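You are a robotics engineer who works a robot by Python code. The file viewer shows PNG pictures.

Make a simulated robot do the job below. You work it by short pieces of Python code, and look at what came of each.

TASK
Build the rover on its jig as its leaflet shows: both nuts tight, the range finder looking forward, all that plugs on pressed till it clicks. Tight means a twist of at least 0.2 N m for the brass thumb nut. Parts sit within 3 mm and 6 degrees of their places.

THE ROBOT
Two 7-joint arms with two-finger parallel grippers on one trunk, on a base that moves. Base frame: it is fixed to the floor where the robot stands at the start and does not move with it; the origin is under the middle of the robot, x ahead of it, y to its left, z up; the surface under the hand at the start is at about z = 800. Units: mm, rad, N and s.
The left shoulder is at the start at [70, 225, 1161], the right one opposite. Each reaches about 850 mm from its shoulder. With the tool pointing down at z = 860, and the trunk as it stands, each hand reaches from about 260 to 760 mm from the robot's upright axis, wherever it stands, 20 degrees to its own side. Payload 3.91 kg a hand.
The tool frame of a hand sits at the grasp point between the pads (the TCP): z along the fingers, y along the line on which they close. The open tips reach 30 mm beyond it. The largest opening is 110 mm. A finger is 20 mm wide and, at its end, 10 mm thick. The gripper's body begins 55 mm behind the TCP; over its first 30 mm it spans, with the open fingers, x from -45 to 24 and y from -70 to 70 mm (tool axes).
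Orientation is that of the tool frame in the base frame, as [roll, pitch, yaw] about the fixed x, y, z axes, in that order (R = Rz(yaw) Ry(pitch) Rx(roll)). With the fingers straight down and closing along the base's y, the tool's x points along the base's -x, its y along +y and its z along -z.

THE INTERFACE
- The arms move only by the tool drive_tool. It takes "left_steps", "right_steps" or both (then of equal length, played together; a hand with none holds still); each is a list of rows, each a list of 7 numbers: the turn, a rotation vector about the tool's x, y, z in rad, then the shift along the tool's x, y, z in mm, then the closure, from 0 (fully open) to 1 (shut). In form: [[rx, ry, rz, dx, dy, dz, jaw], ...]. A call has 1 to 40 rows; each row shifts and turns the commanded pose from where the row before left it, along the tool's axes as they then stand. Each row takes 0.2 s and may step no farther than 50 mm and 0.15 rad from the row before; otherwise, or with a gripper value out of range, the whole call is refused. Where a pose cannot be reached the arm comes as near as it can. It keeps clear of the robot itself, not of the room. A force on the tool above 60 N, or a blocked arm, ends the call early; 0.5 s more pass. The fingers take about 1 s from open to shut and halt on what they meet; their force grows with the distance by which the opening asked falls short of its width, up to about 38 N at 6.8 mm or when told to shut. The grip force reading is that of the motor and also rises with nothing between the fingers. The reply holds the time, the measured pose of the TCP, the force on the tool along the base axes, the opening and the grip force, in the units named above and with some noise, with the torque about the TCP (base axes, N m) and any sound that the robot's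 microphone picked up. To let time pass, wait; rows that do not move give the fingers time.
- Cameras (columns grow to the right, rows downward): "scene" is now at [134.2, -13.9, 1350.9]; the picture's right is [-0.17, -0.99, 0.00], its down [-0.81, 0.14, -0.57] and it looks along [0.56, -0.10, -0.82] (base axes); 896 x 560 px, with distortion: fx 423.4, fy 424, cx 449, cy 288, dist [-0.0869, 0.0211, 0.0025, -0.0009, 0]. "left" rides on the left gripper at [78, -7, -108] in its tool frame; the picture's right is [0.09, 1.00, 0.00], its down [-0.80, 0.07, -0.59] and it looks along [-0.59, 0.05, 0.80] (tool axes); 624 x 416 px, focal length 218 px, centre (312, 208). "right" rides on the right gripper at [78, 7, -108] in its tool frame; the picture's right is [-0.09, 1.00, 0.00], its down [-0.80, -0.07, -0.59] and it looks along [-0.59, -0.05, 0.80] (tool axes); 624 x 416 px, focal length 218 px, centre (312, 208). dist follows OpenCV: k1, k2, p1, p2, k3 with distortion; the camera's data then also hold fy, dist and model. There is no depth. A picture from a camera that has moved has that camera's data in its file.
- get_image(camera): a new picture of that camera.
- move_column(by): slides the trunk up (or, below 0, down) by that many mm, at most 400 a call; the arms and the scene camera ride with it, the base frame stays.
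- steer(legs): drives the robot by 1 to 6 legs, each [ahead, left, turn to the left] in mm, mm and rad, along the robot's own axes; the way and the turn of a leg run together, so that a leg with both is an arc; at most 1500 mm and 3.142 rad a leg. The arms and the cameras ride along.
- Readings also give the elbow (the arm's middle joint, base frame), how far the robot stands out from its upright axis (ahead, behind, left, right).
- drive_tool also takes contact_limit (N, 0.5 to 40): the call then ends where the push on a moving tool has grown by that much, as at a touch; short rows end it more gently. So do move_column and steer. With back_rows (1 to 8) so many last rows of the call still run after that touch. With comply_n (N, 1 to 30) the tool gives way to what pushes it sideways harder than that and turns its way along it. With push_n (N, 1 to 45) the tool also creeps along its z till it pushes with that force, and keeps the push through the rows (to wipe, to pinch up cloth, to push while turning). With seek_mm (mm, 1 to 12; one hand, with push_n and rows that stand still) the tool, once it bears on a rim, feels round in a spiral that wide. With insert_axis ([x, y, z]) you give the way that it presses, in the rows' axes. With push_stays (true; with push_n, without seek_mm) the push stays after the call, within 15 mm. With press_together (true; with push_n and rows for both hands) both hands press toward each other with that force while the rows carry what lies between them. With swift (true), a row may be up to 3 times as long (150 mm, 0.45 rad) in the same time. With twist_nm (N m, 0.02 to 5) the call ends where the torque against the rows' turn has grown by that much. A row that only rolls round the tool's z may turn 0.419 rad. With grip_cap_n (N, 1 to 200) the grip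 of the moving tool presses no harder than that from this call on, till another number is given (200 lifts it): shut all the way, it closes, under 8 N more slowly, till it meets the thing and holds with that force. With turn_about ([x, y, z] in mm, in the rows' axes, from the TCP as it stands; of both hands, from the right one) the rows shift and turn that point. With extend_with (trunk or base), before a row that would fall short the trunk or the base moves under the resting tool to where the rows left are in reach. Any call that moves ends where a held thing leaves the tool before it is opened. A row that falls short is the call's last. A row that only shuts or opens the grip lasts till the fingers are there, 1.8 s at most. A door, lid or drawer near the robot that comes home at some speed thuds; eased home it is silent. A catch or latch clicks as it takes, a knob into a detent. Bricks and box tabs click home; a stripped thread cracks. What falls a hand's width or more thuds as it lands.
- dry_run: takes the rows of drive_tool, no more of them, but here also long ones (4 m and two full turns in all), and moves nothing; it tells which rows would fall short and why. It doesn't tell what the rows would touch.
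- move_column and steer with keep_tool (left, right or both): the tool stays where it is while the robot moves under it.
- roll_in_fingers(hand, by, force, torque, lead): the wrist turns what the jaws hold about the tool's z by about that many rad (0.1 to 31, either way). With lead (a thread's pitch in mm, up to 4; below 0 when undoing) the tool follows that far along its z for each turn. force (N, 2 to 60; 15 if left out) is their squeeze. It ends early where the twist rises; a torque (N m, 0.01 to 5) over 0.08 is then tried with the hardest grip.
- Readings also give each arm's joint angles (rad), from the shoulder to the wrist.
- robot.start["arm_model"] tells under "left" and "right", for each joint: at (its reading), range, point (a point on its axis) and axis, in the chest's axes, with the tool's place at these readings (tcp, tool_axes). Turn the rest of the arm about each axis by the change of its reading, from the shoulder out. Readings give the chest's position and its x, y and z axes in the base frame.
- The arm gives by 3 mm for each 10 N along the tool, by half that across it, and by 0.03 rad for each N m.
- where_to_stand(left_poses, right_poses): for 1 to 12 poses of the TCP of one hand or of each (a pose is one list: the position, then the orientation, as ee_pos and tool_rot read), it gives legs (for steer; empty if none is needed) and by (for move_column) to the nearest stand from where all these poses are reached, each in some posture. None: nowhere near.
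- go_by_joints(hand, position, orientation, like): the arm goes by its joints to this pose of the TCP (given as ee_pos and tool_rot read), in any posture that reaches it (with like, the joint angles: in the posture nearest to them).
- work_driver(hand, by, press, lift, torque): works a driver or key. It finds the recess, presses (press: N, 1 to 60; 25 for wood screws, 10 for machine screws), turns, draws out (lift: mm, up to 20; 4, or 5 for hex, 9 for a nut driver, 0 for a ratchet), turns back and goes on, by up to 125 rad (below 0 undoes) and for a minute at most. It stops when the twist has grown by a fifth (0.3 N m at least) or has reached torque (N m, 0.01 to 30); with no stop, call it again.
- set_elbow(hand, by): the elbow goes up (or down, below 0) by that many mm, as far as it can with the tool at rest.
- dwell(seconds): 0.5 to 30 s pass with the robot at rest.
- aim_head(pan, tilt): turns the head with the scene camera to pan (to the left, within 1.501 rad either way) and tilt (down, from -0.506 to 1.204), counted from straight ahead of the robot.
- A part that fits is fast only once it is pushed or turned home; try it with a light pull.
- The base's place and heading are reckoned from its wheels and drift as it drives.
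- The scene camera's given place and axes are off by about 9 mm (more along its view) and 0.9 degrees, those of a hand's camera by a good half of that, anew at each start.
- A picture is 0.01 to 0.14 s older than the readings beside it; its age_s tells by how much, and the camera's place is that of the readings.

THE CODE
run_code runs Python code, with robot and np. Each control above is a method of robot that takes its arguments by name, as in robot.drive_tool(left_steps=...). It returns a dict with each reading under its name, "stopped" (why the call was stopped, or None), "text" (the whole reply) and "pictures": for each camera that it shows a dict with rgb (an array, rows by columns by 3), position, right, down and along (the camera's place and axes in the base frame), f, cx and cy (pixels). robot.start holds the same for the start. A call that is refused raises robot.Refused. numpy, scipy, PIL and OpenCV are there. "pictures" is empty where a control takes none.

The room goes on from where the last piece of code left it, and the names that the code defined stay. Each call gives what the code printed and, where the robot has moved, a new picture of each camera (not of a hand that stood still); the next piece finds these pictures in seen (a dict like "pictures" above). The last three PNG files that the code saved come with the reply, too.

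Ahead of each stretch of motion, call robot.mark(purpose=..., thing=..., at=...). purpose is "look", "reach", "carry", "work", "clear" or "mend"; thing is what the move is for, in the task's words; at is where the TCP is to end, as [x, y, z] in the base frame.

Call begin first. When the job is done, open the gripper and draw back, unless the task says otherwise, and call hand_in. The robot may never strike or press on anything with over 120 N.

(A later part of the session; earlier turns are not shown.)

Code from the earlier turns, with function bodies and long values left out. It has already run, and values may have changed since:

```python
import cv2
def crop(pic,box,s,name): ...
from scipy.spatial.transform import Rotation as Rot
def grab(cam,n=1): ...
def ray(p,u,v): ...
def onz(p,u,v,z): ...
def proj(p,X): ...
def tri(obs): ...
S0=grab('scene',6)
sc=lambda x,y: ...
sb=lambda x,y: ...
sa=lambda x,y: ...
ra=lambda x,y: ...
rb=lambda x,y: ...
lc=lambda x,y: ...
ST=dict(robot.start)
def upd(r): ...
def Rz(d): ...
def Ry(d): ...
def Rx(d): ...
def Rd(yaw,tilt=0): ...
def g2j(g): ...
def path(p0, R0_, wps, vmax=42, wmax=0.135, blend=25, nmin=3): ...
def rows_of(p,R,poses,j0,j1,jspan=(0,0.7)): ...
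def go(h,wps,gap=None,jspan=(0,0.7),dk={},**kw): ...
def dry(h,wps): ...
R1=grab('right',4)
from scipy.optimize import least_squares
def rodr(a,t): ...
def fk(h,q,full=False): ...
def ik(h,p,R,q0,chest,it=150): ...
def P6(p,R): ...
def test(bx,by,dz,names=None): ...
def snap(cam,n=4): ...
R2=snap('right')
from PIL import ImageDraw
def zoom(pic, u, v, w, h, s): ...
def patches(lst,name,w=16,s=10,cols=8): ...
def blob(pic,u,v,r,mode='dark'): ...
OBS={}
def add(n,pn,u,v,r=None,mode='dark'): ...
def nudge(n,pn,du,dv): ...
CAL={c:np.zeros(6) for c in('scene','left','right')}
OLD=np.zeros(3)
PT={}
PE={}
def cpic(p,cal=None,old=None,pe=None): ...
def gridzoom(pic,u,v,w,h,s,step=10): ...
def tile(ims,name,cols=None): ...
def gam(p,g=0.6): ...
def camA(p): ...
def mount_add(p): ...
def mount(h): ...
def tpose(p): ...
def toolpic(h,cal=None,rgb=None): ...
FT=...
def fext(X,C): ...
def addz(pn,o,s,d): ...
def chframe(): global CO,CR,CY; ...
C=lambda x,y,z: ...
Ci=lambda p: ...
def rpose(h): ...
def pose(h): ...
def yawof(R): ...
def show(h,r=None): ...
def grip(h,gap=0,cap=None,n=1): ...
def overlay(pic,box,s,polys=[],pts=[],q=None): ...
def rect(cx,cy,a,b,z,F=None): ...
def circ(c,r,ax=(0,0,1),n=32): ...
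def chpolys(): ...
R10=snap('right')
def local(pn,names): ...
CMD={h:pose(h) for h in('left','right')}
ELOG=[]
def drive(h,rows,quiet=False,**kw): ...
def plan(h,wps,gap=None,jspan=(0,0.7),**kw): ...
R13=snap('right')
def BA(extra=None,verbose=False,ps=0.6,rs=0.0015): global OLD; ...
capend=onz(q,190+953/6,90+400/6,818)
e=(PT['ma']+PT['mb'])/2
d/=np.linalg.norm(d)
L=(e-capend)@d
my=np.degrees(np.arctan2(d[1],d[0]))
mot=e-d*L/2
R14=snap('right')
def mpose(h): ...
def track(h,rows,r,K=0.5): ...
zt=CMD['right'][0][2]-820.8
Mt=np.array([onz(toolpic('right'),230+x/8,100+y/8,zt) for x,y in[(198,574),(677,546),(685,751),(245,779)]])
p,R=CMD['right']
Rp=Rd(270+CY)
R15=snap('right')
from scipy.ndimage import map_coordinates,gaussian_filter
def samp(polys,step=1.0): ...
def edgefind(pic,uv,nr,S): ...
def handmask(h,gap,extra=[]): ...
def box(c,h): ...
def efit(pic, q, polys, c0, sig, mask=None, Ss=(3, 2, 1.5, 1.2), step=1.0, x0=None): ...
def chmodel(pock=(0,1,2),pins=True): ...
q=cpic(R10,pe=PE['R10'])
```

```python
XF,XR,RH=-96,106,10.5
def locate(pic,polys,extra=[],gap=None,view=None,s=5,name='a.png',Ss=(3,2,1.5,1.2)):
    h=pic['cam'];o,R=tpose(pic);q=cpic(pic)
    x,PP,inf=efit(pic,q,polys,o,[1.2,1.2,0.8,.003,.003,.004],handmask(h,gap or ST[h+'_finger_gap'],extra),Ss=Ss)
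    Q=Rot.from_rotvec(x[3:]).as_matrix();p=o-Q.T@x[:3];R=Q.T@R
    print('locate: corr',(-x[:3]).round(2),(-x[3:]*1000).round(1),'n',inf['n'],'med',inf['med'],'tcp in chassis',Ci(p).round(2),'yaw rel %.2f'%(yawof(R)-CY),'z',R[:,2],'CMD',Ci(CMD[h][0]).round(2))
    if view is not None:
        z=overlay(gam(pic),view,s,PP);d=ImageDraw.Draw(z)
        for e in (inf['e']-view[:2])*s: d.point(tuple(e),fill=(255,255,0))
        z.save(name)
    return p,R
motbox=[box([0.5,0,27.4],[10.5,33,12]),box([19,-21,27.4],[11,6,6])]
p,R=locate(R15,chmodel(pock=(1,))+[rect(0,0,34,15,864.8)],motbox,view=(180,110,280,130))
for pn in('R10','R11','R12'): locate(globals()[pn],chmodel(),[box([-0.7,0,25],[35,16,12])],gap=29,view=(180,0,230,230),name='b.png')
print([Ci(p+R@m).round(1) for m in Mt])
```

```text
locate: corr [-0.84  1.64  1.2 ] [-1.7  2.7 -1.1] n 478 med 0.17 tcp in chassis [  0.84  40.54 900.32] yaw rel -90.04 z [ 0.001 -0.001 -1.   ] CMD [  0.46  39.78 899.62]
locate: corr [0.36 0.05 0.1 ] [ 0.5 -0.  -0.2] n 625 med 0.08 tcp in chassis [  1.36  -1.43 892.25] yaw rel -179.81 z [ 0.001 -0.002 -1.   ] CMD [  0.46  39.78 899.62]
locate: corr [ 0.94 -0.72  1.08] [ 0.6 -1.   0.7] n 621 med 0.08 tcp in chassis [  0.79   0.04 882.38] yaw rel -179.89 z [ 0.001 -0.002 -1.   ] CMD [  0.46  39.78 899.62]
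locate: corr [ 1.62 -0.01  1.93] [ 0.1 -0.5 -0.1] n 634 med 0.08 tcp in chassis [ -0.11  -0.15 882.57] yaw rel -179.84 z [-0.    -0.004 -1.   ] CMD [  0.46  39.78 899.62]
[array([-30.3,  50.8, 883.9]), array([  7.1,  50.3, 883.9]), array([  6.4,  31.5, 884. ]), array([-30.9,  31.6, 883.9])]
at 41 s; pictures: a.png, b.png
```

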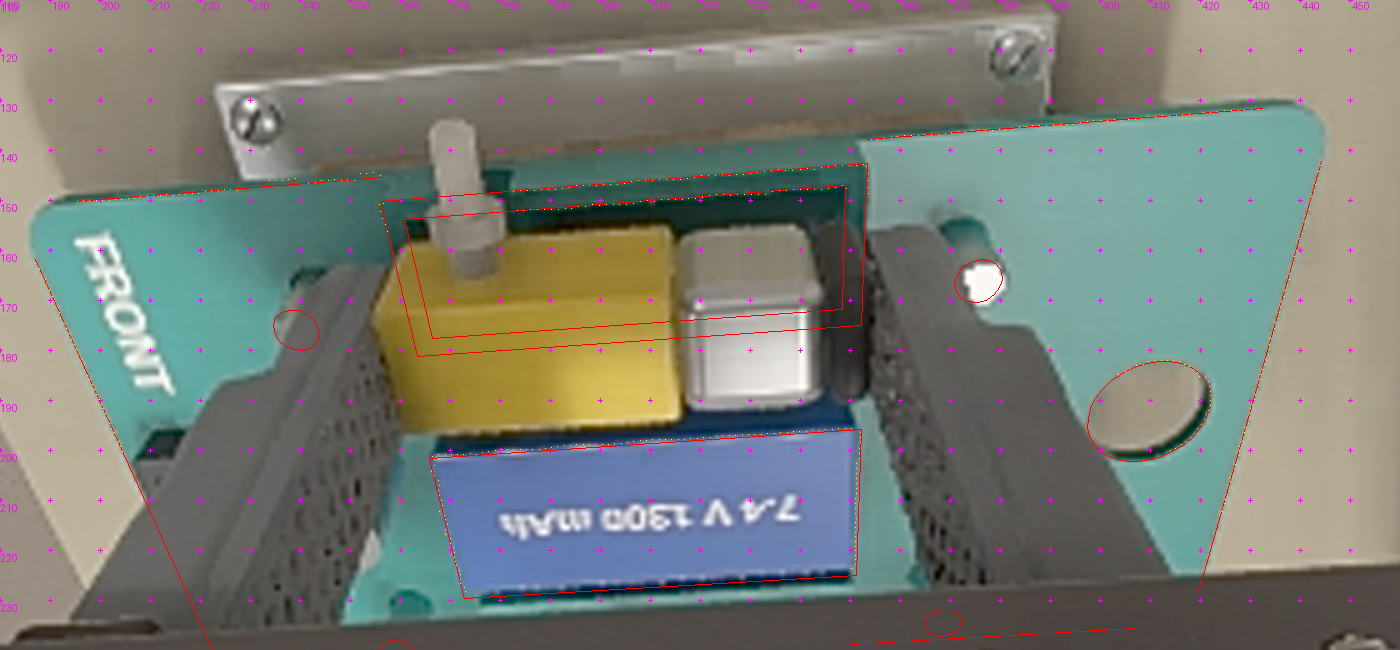

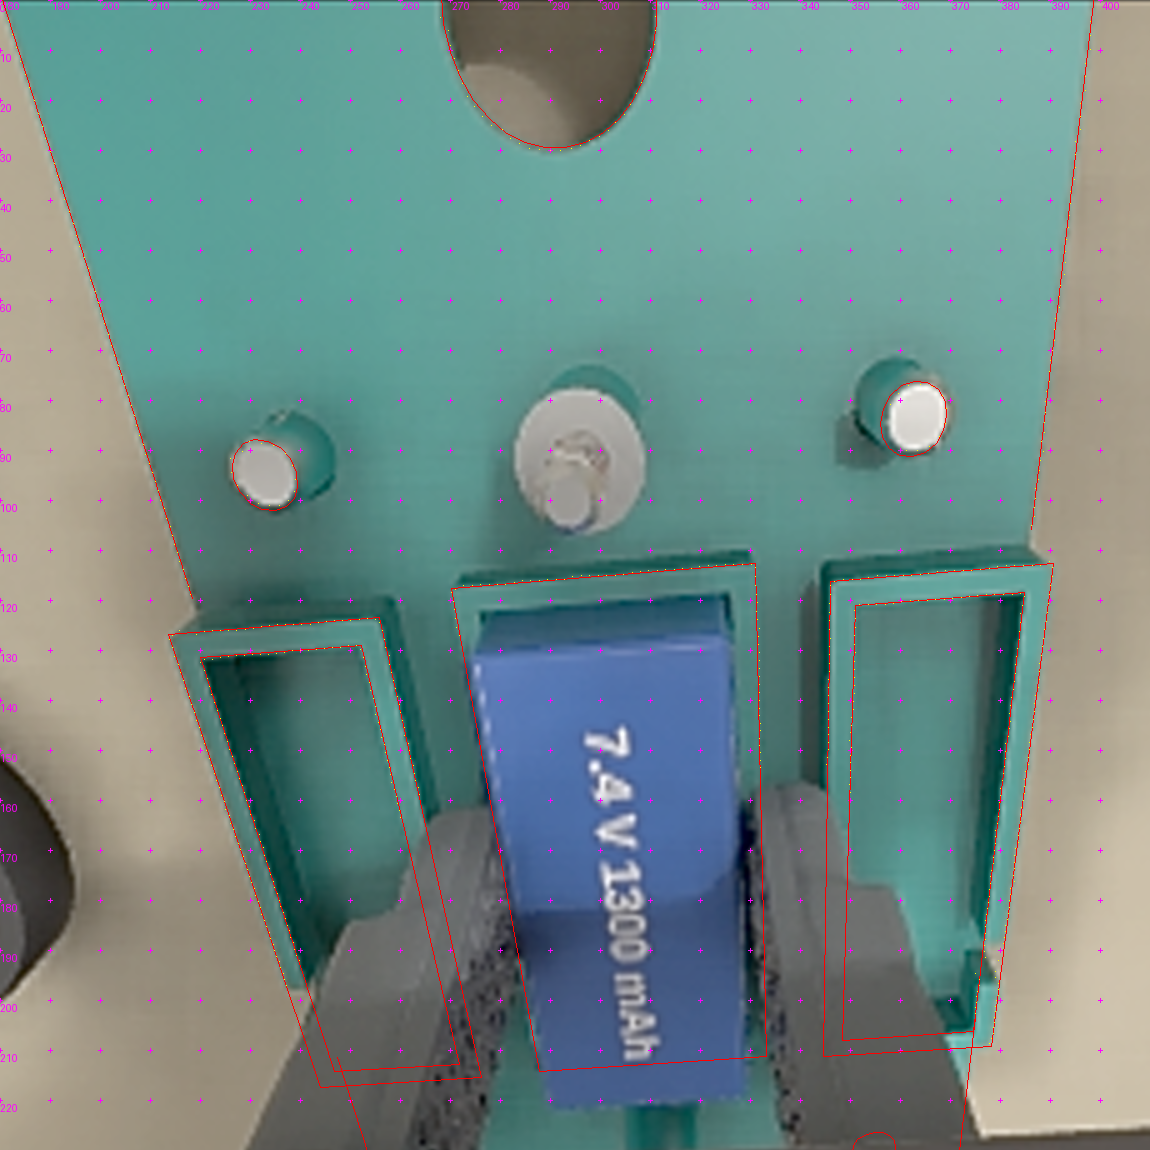

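```python
CMD['right']=(p,R)
Rp=Rd(270+CY+0.35);off=Rp@[0.45,0.15,0]
r=go('right',[(C(0,40,894)-off,Rp),(C(0,40,882)-off,Rp)],vmax=3.5,blend=1,dk=dict(contact_limit=5))
R16=snap('right')
p,R=locate(R16,chmodel(pock=(1,))+[rect(0,0,34,15,864.8)],motbox,view=(220,120,170,120),s=7)
print([Ci(p+R@m).round(1) for m in Mt])
```

```text
right t 42.8 p [ 482.8 -117.5  891.4] read-p [-0.2  1.5 -0.3] yaw -85.7 z [ 0.003  0.001 -1.   ] F [-0.4, -0.4, -1.4] T [-0.02, -0.02, 0.01] gap 62.9 gf 37.9 q [ 1.98  0.24 -2.19  2.02 -0.95  0.15 -1.52]
  STOPPED: stopped in row 5 (right hand): the force on the tool changed by as much as was asked; the commanded pose now lies on the row's line, as far along as the tool got
  | stopped in row 5 (right hand): the force on the tool changed by as much as was asked; the commanded pose now lies on the row's line, as far along as the tool got
locate: corr [0.11 1.16 1.49] [-1.6  1.2 -1.6] n 477 med 0.18 tcp in chassis [ -0.06  37.69 892.92] yaw rel -90.03 z [ 0.002 -0.001 -1.   ] CMD [ -0.29  37.31 891.27]
[array([-31.2,  48. , 876.5]), array([  6.2,  47.4, 876.5]), array([  5.5,  28.6, 876.6]), array([-31.7,  28.8, 876.5])]
at 43 s; pictures: scene, right, a.png
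```

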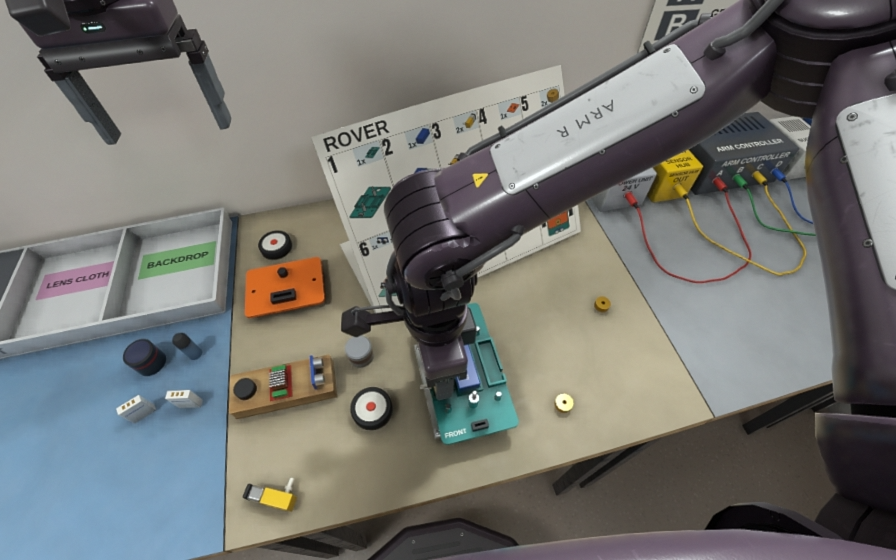

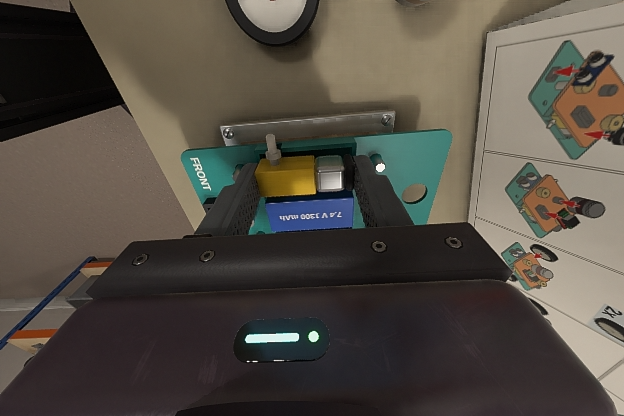

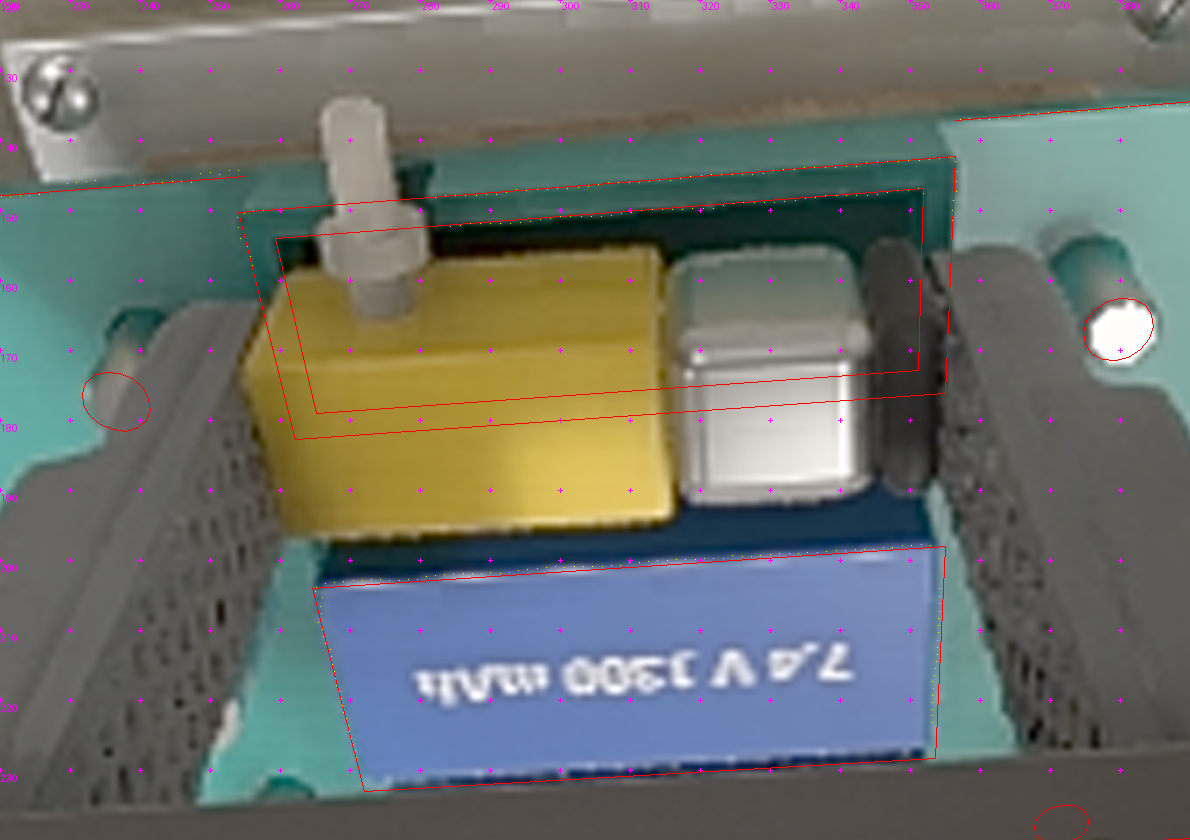

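```python
CMD['right']=(p+CR@[0,0.5,-0.5],R)
r=go('right',[(C(0,40,893)-off,Rp),(C(0,40,882.5)-off,Rp)],vmax=2.5,blend=0.5,dk=dict(contact_limit=5))
R17=snap('right')
p,R=locate(R17,chmodel(pock=(1,))+[rect(0,0,34,15,864.8)],motbox,view=(220,120,170,120),s=7)
print([Ci(p+R@m).round(1) for m in Mt])
```

```text
right t 44.8 p [ 482.5 -114.3  885.5] read-p [ 0.5  1.2 -1.1] yaw -85.2 z [-0.002 -0.001 -1.   ] F [0.5, -0.3, -0.9] T [-0.02, -0.02, 0.0] gap 62.9 gf 37.4 q [ 1.96  0.23 -2.19  2.   -0.94  0.14 -1.53]
  STOPPED: stopped in row 8 (right hand): the force on the tool changed by as much as was asked; the commanded pose now lies on the row's line, as far along as the tool got
  | stopped in row 8 (right hand): the force on the tool changed by as much as was asked; the commanded pose now lies on the row's line, as far along as the tool got
locate: corr [0.03 0.66 0.29] [-1.   1.9  6.2] n 341 med 0.17 tcp in chassis [ -0.24  40.45 885.74] yaw rel -89.14 z [-0.004 -0.002 -1.   ] CMD [ -0.01  40.36 884.93]
[array([-31.6,  50.2, 869.5]), array([  5.8,  50.3, 869.3]), array([  5.4,  31.5, 869.3]), array([-31.9,  31. , 869.5])]
at 45 s; pictures: scene, right, a.png
```

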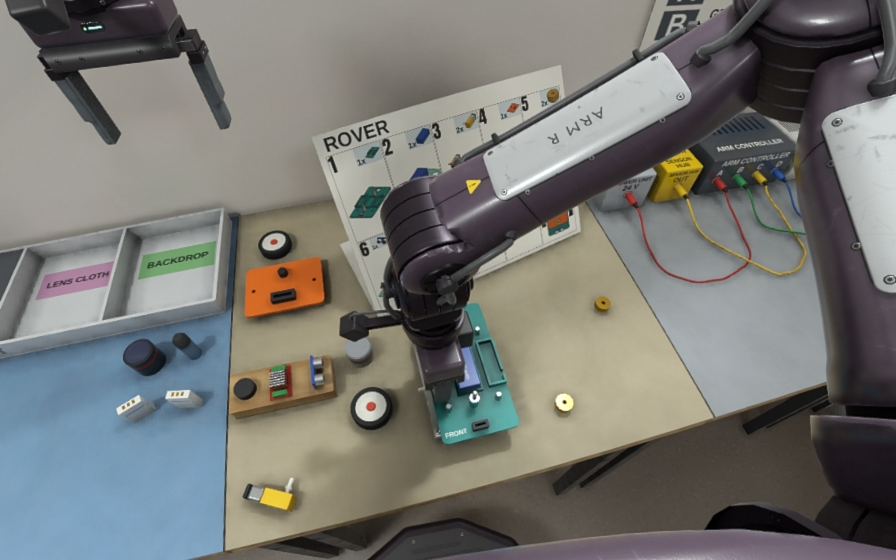

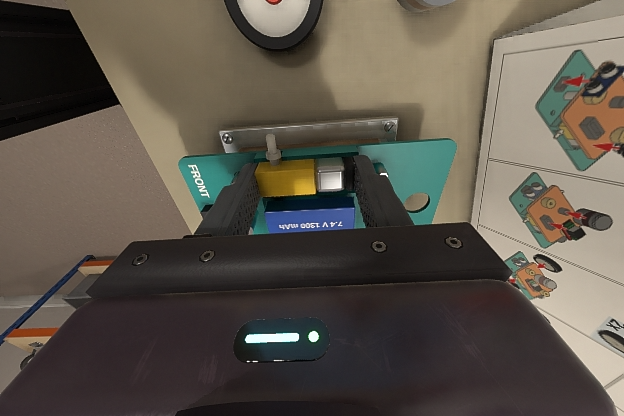

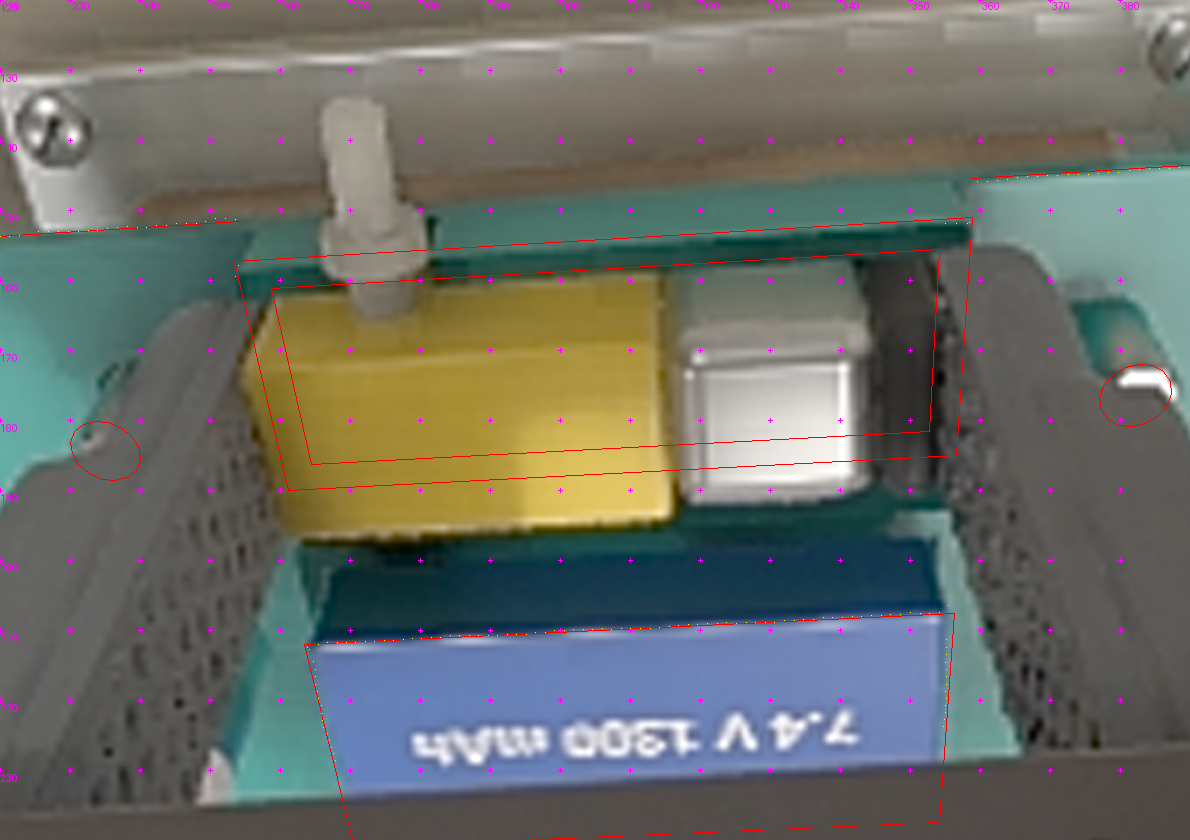

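```python
q=cpic(S0);M2=np.array([onz(q,260+x/4,150+y/4,820.5) for x,y in[(198,955),(305,977),(290,1035),(180,1011)]]);print(M2)
e=(M2[1]+M2[2])/2;d=e-(M2[0]+M2[3])/2;d/=np.linalg.norm(d);m2=e-32*d;m2y=np.degrees(np.arctan2(d[1],d[0]))+90;print(m2,m2y)
robot.mark(purpose='clear',thing='motor',at=[424,-330,960])
r=grip('right',gap=70)
R18=snap('right')
p,R=CMD['right']
r=go('right',[(p+[0,0,70],R),([430,-390,965],Rd(200))],gap=45,jspan=(0.4,0.9),blend=30)
R19=snap('right');S19=snap('scene')
dry('left',[([m2[0],m2[1],960],Rd(m2y)),([m2[0],m2[1],838],Rd(m2y)),([m2[0],m2[1],930],Rd(m2y)),(C(0,-40,935),Rd(CY-90)),(C(0,-40,884),Rd(CY-90))])
tile([gridzoom(S19,400,290,190,165,6)],'a.png');tile([gridzoom(gam(R18),220,120,170,120,6)],'b.png')
```

```text
[[374.891 126.719 820.5  ]
 [361.462  91.301 820.5  ]
 [342.402  96.665 820.5  ]
 [356.231 132.462 820.5  ]]
[363.371 123.869 820.5  ] -20.94499001163679
right t 45.6 p [ 482.4 -114.6  885.3] read-p [ 0.5  1.1 -1.1] yaw -85.2 z [-0.001 -0.001 -1.   ] F [0.2, -0.3, 0.7] T [0.05, -0.06, 0.02] gap 69.9 gf 0.2 q [ 1.96  0.23 -2.19  2.   -0.94  0.14 -1.53]
  | left_mean force: [0.39, 0.05, 0.21]
  | right_mean force: [0.79, 0.24, 0.94]
right t 49.6 p [ 431.2 -391.6  964.6] read-p [0.5 1.7 0.6] yaw -159.8 z [-0.007  0.    -1.   ] F [0.6, 0.1, -0.5] T [0.01, 0.0, 0.0] gap 46.7 gf 0.1 q [ 2.55  1.38 -2.53  2.35 -1.47  0.12 -1.03]
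left hand would fall short: row 1, 2, 3, 4 (row 1: joint 4 at its end (1 is at the shoulder); short by 55.0 mm and 0.052 rad; another posture of the arm reaches the last pose; with extend_with the robot looks for a place from which the rows are in reach)
at 50 s; pictures: scene, right, a.png, b.png
```

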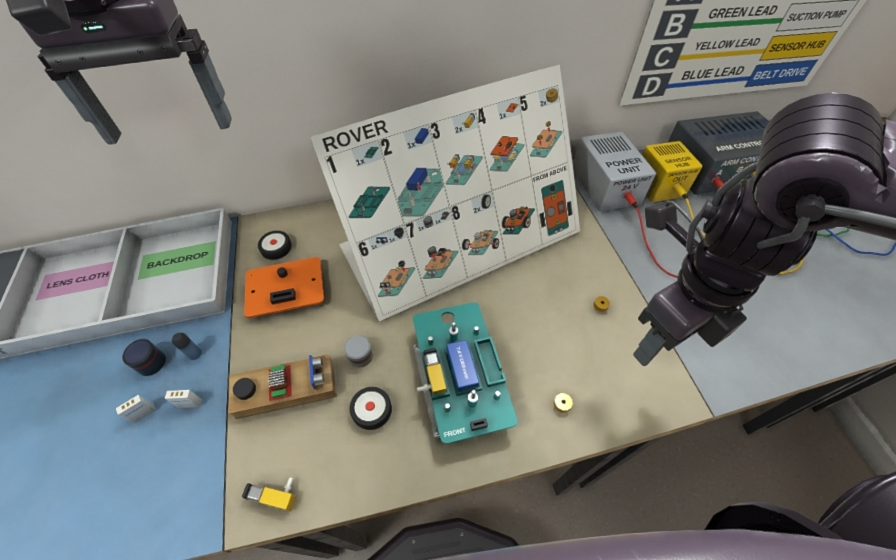

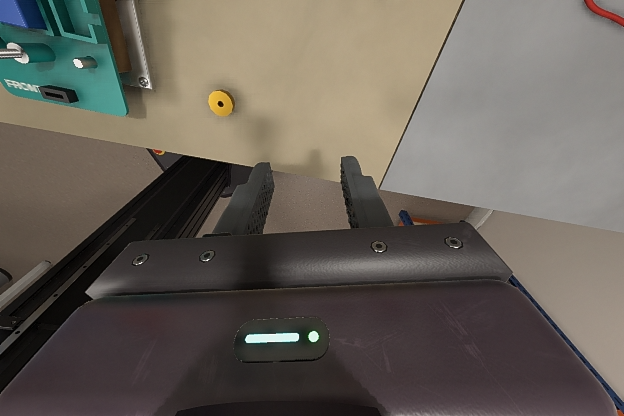

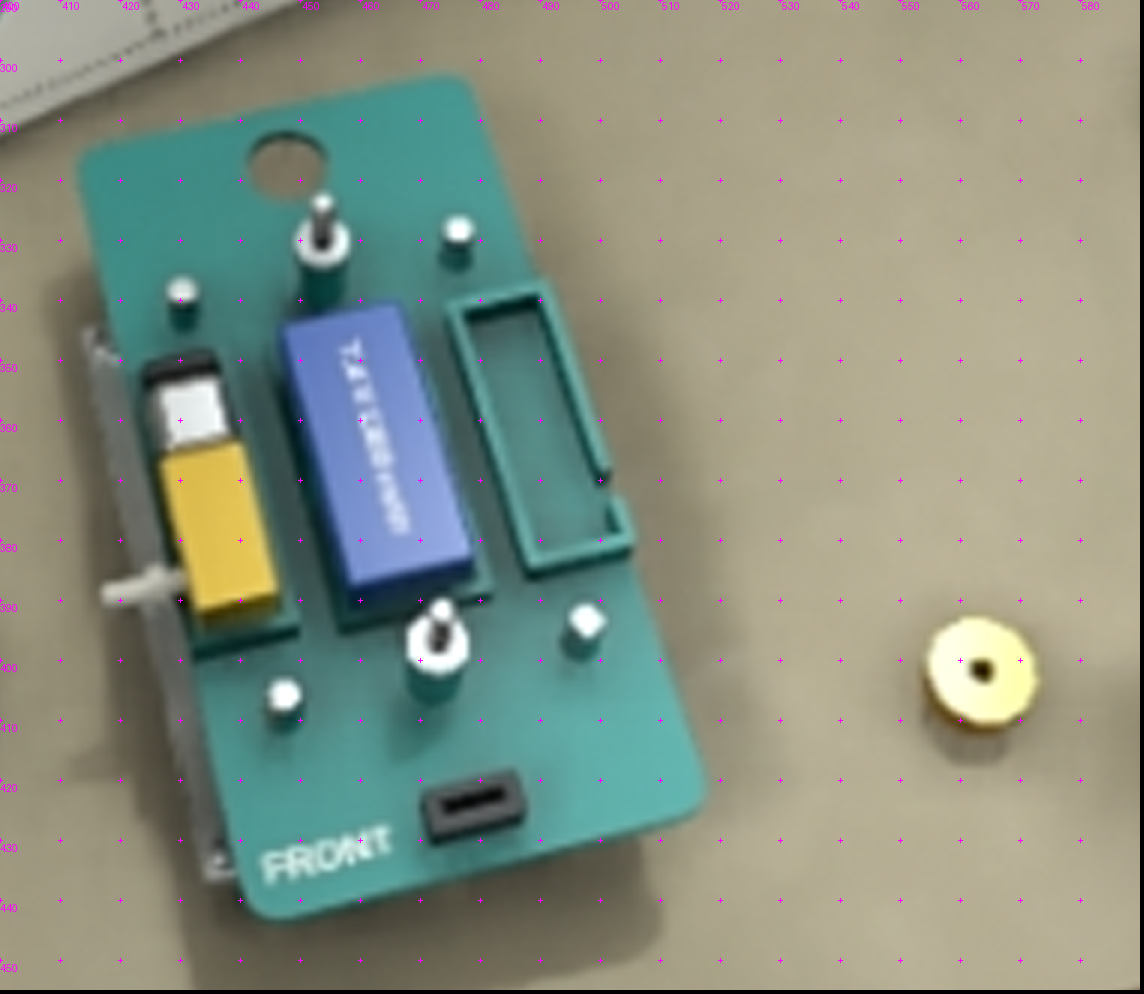

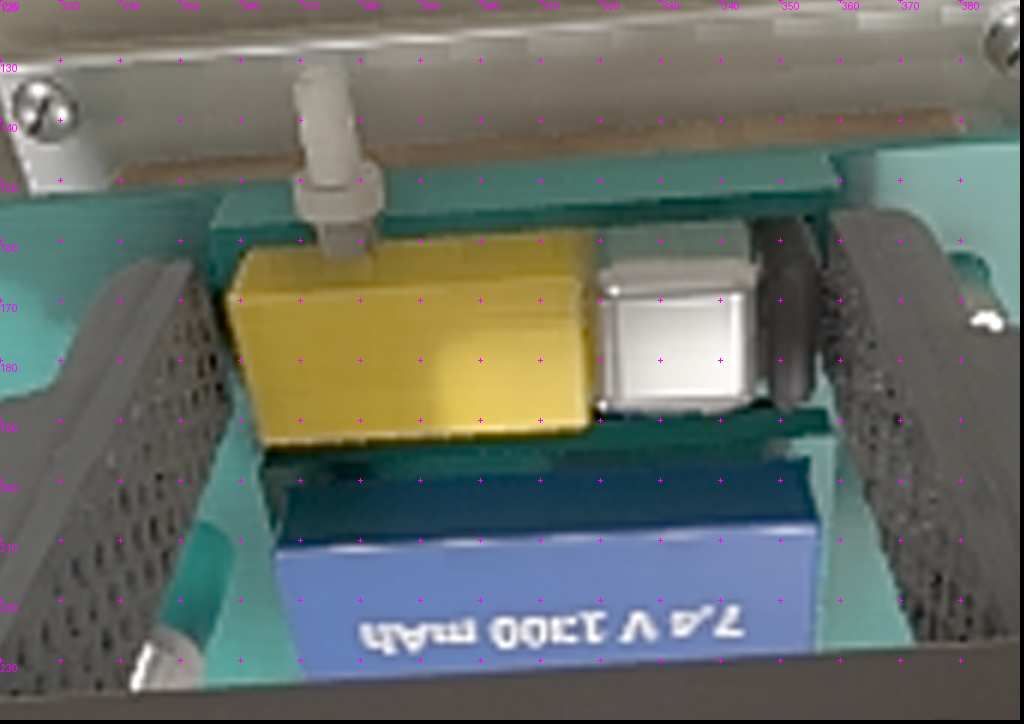

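```python
for yw in (m2y,m2y-180):
    print(yw)
    pre=[([520,125,1010],Rd(yw/2))]
    dry('left',pre+[([430,124,915],Rd(yw)),([m2[0],m2[1],862],Rd(yw)),([m2[0],m2[1],838],Rd(yw)),([m2[0]+10,m2[1]-10,870],Rd(yw)),([420,20,925],Rd(yw-20)),(C(0,-40,935),Rd(yw-65)),(C(0,-40,884),Rd(yw-65))])
    for z in(838,862,900):
        q0=np.array([1.85,0.6,-2.1,2.1,-1.1,0.0,2.7+np.radians(yw)]);print(ik('left',[m2[0],m2[1],z],Rd(yw),q0,np.array(ST['chest position'])))
```

```text
-20.94499001163679
every row is in reach
(array([ 1.599,  0.98 , -2.135,  2.417, -1.181, -0.381,  2.561]), np.float64(3.1274888657746453e-13), np.float64(0.09629487436846418), array([ 355.378,  392.001, 1205.446]))
(array([ 1.718,  0.979, -2.16 ,  2.474, -1.205, -0.302,  2.619]), np.float64(1.9726315115295105e-13), np.float64(0.03887601696857024), array([ 354.722,  391.989, 1226.731]))
(array([ 1.898,  0.987, -2.167,  2.513, -1.242, -0.156,  2.693]), np.float64(28.164637676904455), np.float64(0.0), array([ 347.013,  393.474, 1258.107]))
-200.94499001163678
every row is in reach
(array([ 1.608,  0.977, -2.146,  2.417, -1.175, -0.379, -0.579]), np.float64(2.650071078802048e-13), np.float64(0.0960526991527133), array([ 356.179,  391.421, 1207.085]))
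(array([ 1.728,  0.976, -2.171,  2.475, -1.199, -0.3  , -0.522]), np.float64(2.9805027536115116e-13), np.float64(0.0386680055768438), array([ 355.363,  391.377, 1228.489]))
(array([ 1.909,  0.983, -2.179,  2.513, -1.235, -0.155, -0.448]), np.float64(28.3530334442318), np.float64(0.0), array([ 347.353,  392.824, 1260.113]))
at 50 s; pictures: scene
```

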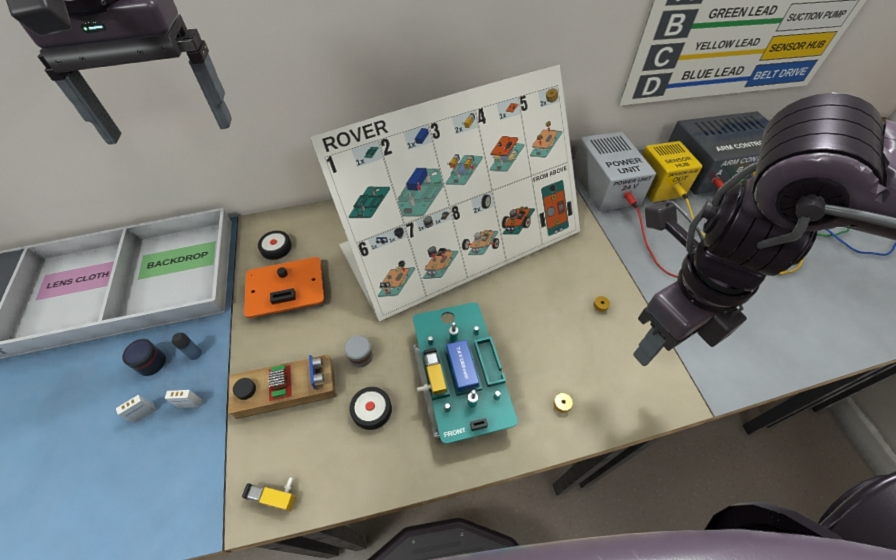

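```python
CMD['left']=mpose('left')
robot.mark(purpose='reach',thing='motor',at=[363,124,838])
r=go('left',[([520,110,990],Rd(-10))],gap=84)
L4=snap('left')
r=go('left',[([425,120,910],Rd(m2y)),([m2[0],m2[1],862],Rd(m2y))],blend=15,vmax=32)
L5=snap('left');S20=snap('scene')
tile([gridzoom(L4,0,0,624,290,2.4,20)],'a.png')
overlay(L5,(220,110,180,130),7,[],list(M2)).save('b.png')
```

```text
left t 52.3 p [519.5 110.3 991.8] read-p [ 0.9 -0.5 -0.7] yaw -9.7 z [ 0.     0.001 -1.   ] F [-0.5, 0.0, 0.4] T [-0.01, 0.01, -0.02] gap 85.1 gf 0.0 q [ 2.22  0.74 -2.19  2.1  -1.21  0.32  2.68]
left t 54.6 p [361.1 122.6 862.2] read-p [-0.1  1.6 -0.3] yaw -21.1 z [ 0.001 -0.001 -1.   ] F [-0.3, -0.2, -0.5] T [0.0, 0.03, -0.01] gap 85.1 gf 0.1 q [ 1.75  0.97 -2.19  2.5  -1.19 -0.31  2.64]
at 55 s; pictures: scene, left, a.png, b.png
```

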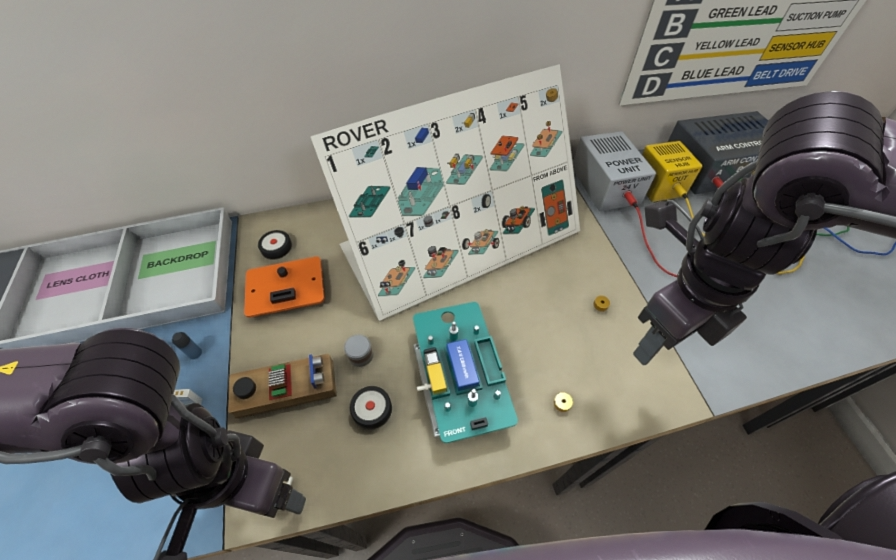

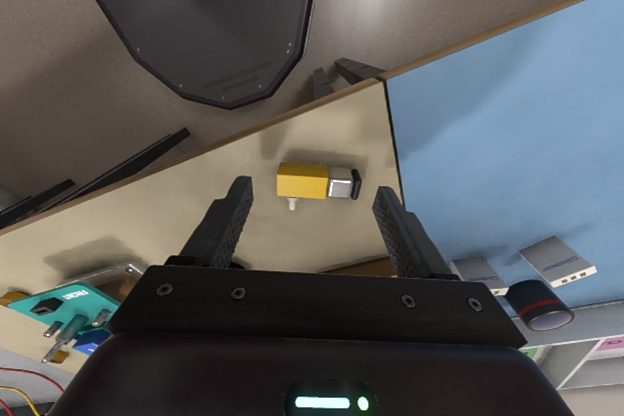

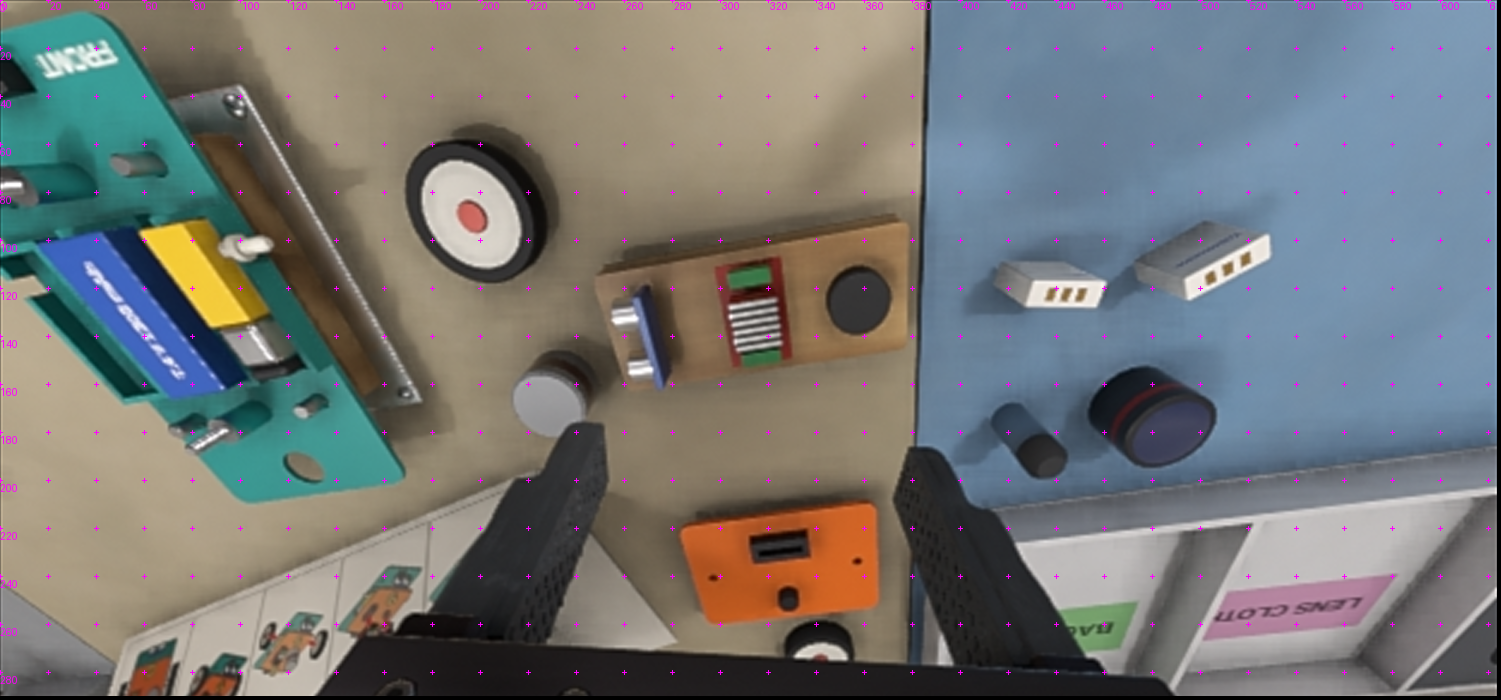

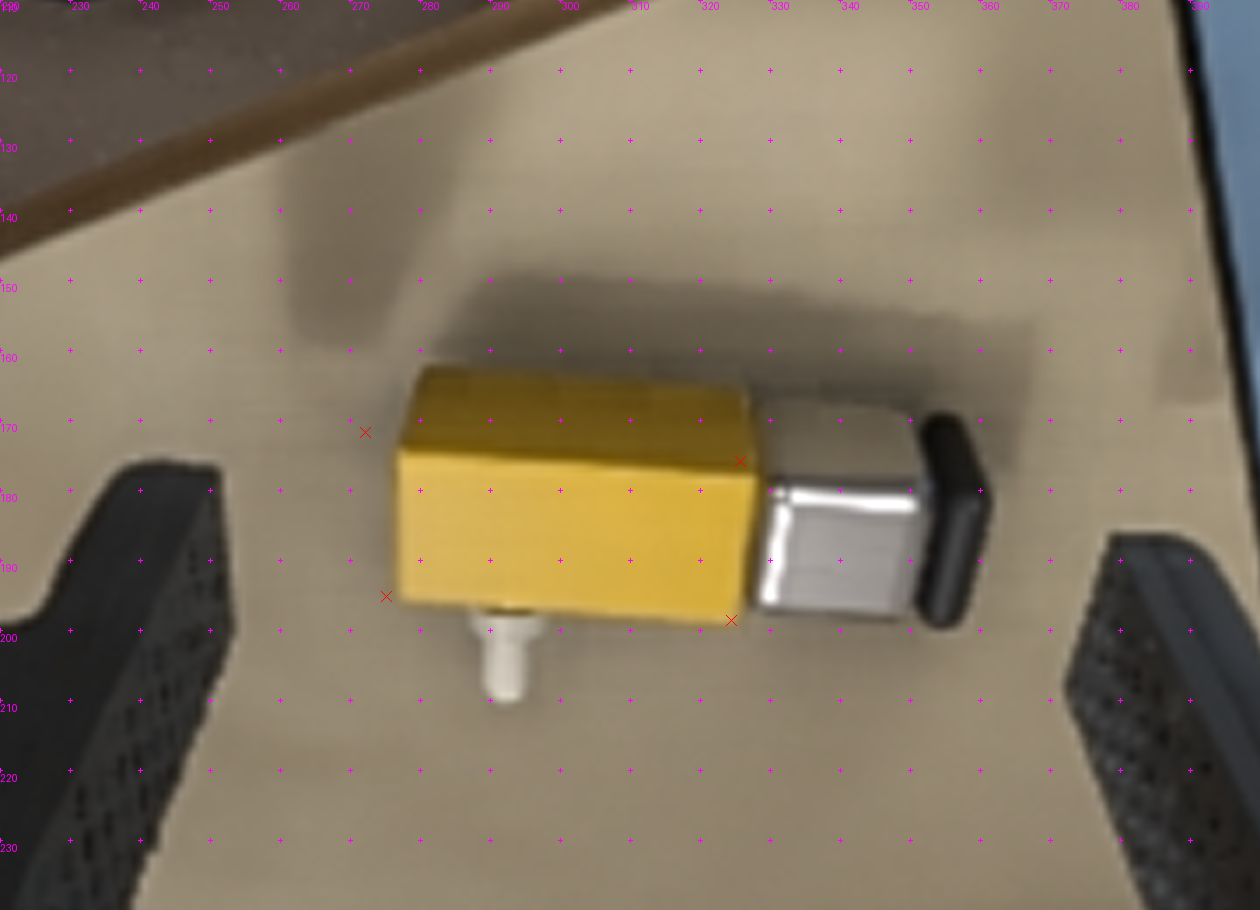

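```python
add('wh1','L4',472/2.4,216/2.4,10,'red');add('dhL','L4',857/2.4,561/2.4,3.5);add('dhR','L4',713/2.4,578/2.4,3.5)
addz('L4',(0,0),2.4,dict(lid=(550,402),cas=(859,301),hole=(304,467),pinFL=(119,163),pinRL=(301,410)))
FT.append(('left',85.1,[(251.3,176.6),(253.5,200),(378.7,186.2),(371.8,208.5)]))
BA(fext,['dhL','dhR','cas','lid','wh1','wh2'])
q=cpic(L5);M2=np.array([onz(q,220+x/7,110+y/7,820.3) for x,y in[(742,626),(398,601),(397,449),(758,474)]]);print(M2)
e=(M2[1]+M2[2])/2;d=e-(M2[0]+M2[3])/2;print(np.linalg.norm(d));d/=np.linalg.norm(d);m2=e-32*d;m2y=np.degrees(np.arctan2(d[1],d[0]))+90;print(m2,m2y)
m2=m2+(CMD['left'][0]-tpose(L5)[0]);m2[2]=838.3
r=go('left',[(m2,Rd(m2y))],gap=77,vmax=14)
r=grip('left',n=2)
L6=snap('left')
tile([gridzoom(L6,240,140,160,110,8)],'a.png')
```

```text
scene [ 4.459 -4.691 -1.036] [ 0.167  0.027 -0.075] sd [1.2 1.4 0.7] [0.15 0.1  0.08]
left [-1.065 -7.614  6.38 ] [ 0.452 -0.286 -0.014] sd [0.5 0.5 0.5] [0.15 0.13 0.09]
right [3.491 5.38  6.492] [-0.024  0.169 -0.38 ] sd [0.2 0.3 0.4] [0.09 0.07 0.07]
cas [512.1 160.5 834.8] [0.7 0.6 1. ]
dhL [695.6 169.6 818.1] [1.  0.7 1.1]
dhR [703.5  66.2 817.9] [1.  0.6 1.2]
lid [553.4  -4.8 829.1] [0.5 0.5 0.7]
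wh1 [463.6 -16.3 818.2] [0.5 0.5 0.6]
wh2 [804.2 142.8 818.1] [1.6 0.8 1.8]
rms 0.21599274133579296
 big bat0 R2 [-0.868  0.253]
[[376.123 127.588 820.3  ]
 [362.501  92.199 820.3  ]
 [345.193  98.971 820.3  ]
 [358.24  133.782 820.3  ]]
37.547171986417005
[365.211 125.499 820.3  ] -20.801139518468858
left t 55.6 p [366.1 125.2 838. ] read-p [-0.1  0.5 -0.3] yaw -20.6 z [-0.     0.001 -1.   ] F [0.4, 0.4, -0.6] T [-0.01, 0.0, -0.01] gap 76.9 gf 0.0 q [ 1.66  0.97 -2.19  2.43 -1.15 -0.37  2.57]
left t 56.6 p [366.5 126.5 837.6] read-p [-0.4 -0.7  0.3] yaw -20.6 z [ 0.003  0.001 -1.   ] F [0.6, 0.7, 0.3] T [-0.03, 0.01, 0.01] gap 62.7 gf 38.0 q [ 1.66  0.97 -2.19  2.43 -1.15 -0.37  2.57]
  | left_mean force: [0.25, -0.03, 0.16]
  | right_mean force: [0.24, -0.07, 0.1]
at 57 s; pictures: scene, left, a.png
```

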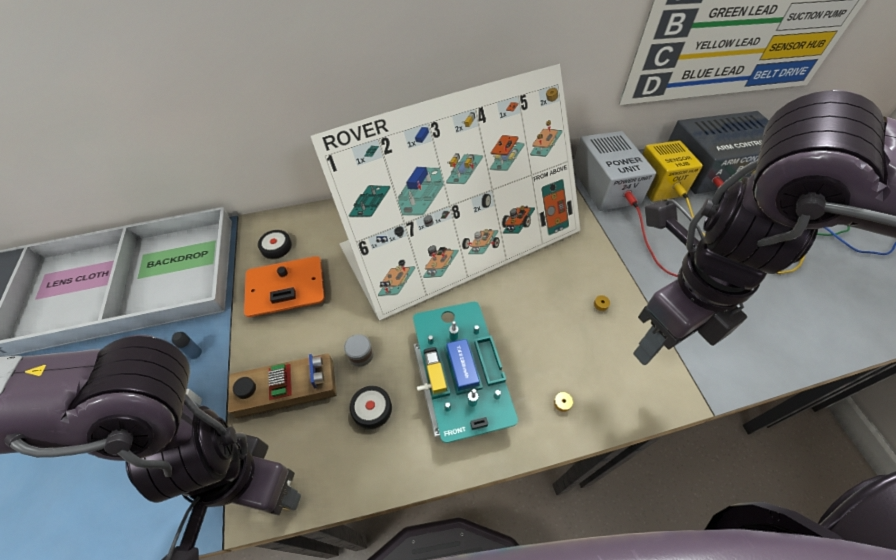

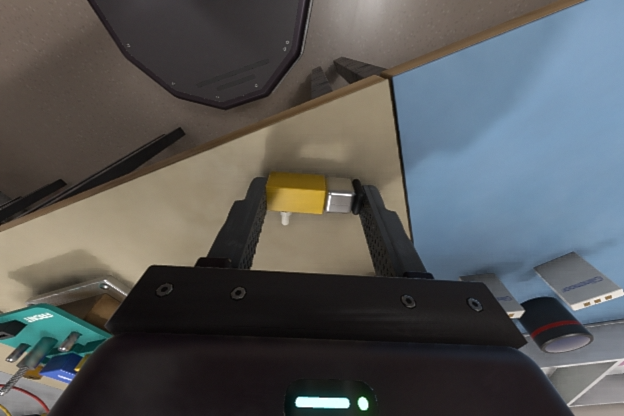

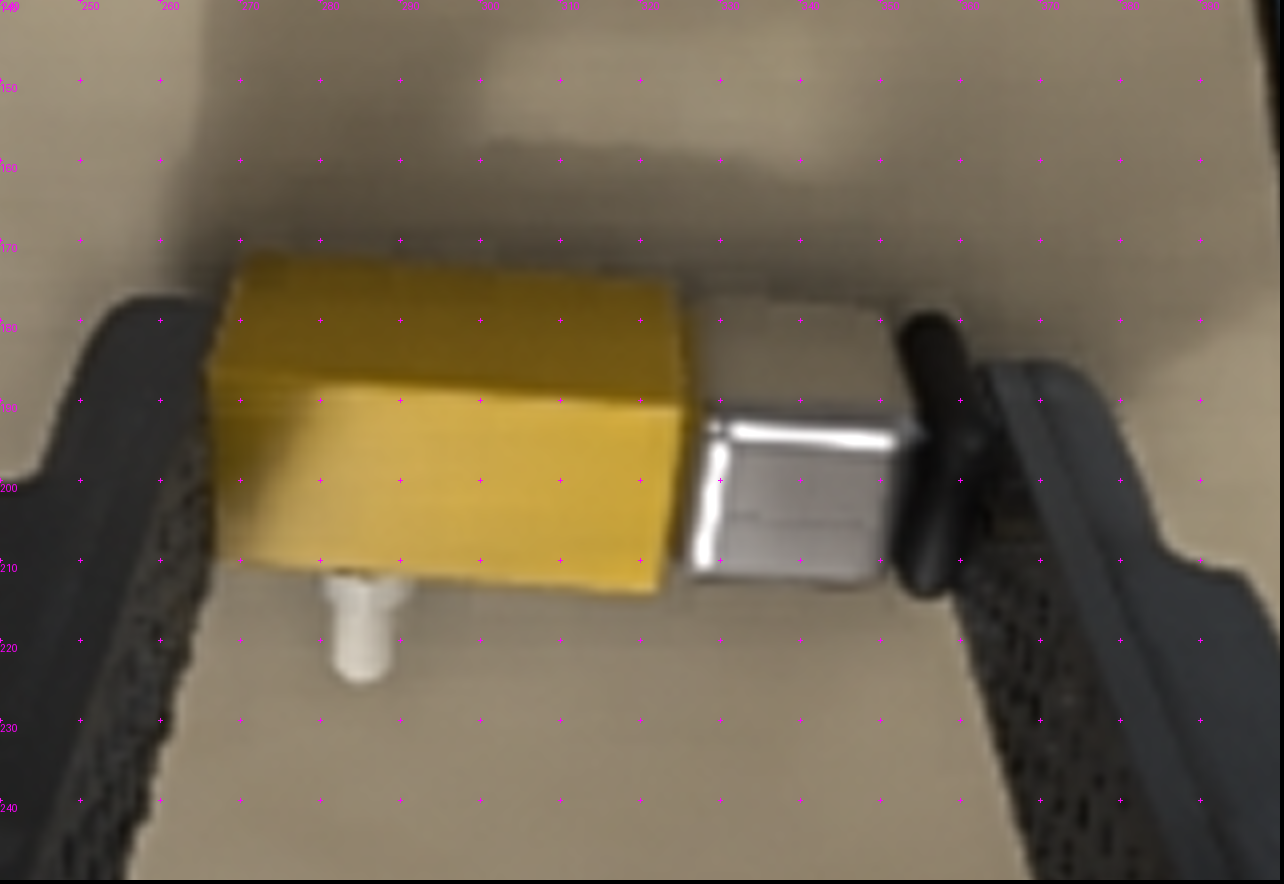

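```python
zt=CMD['left'][0][2]-820.3
Mt=np.array([onz(toolpic('left'),240+x/8,140+y/8,zt) for x,y in[(207,368),(688,403),(660,596),(215,566)]]);print(zt,Mt)
p,R=CMD['left'];Rp=Rd(CY-90);mx=Mt[:,0].mean();off=Rp@[mx,0,0]
robot.mark(purpose='carry',thing='motor',at=C(0,-40,884).round().tolist())
r=go('left',[(p+[4,-4,30],R),([420,20,925],Rd(-42)),(C(0,40,935),Rd(-75)),(C(0,-40,932)-off,Rp),(C(0,-40,898)-off,Rp)],blend=20,vmax=30)
L7=snap('left')
motbox=[box([mx,0,28.7],[10.5,33,12]),box([-19,-21,28.7],[11,6,6])]
chL=lambda:chmodel(pock=(2,))+[rect(0,0,34,15,864.8),rect(-13,40,19,9.4,865.3)]
p,R=locate(L7,chL(),motbox,view=(130,10,380,230),s=4)
print([Ci(p+R@m).round(1) for m in Mt])
```

```text
17.718869246068834 [[ 10.476 -31.152  17.719]
 [ 10.57    6.077  17.719]
 [ -8.494   6.043  17.719]
 [ -8.603 -31.237  17.719]]
left t 60.5 p [ 487.6 -195.5  899. ] read-p [ 0.7 -0.7  0.3] yaw -85.8 z [ 0.    -0.001 -1.   ] F [0.7, -0.5, 0.3] T [-0.01, -0.02, 0.0] gap 62.7 gf 37.8 q [ 1.8  -0.2  -1.96  1.51 -1.14  0.25  1.8 ]
locate: corr [ 0.3  -0.28  1.35] [ 5.9 -1.4  1.8] n 901 med 0.2 tcp in chassis [ -1.   -41.89 900.34] yaw rel -89.93 z [ 0.002  0.005 -1.   ] CMD [ -0.31 -41.31 898.38]
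[array([-32.1, -31.4, 882.6]), array([  5.1, -31.2, 882.7]), array([  5.1, -50.3, 882.6]), array([-32.2, -50.4, 882.5])]
at 60 s; pictures: scene, left, a.png
```

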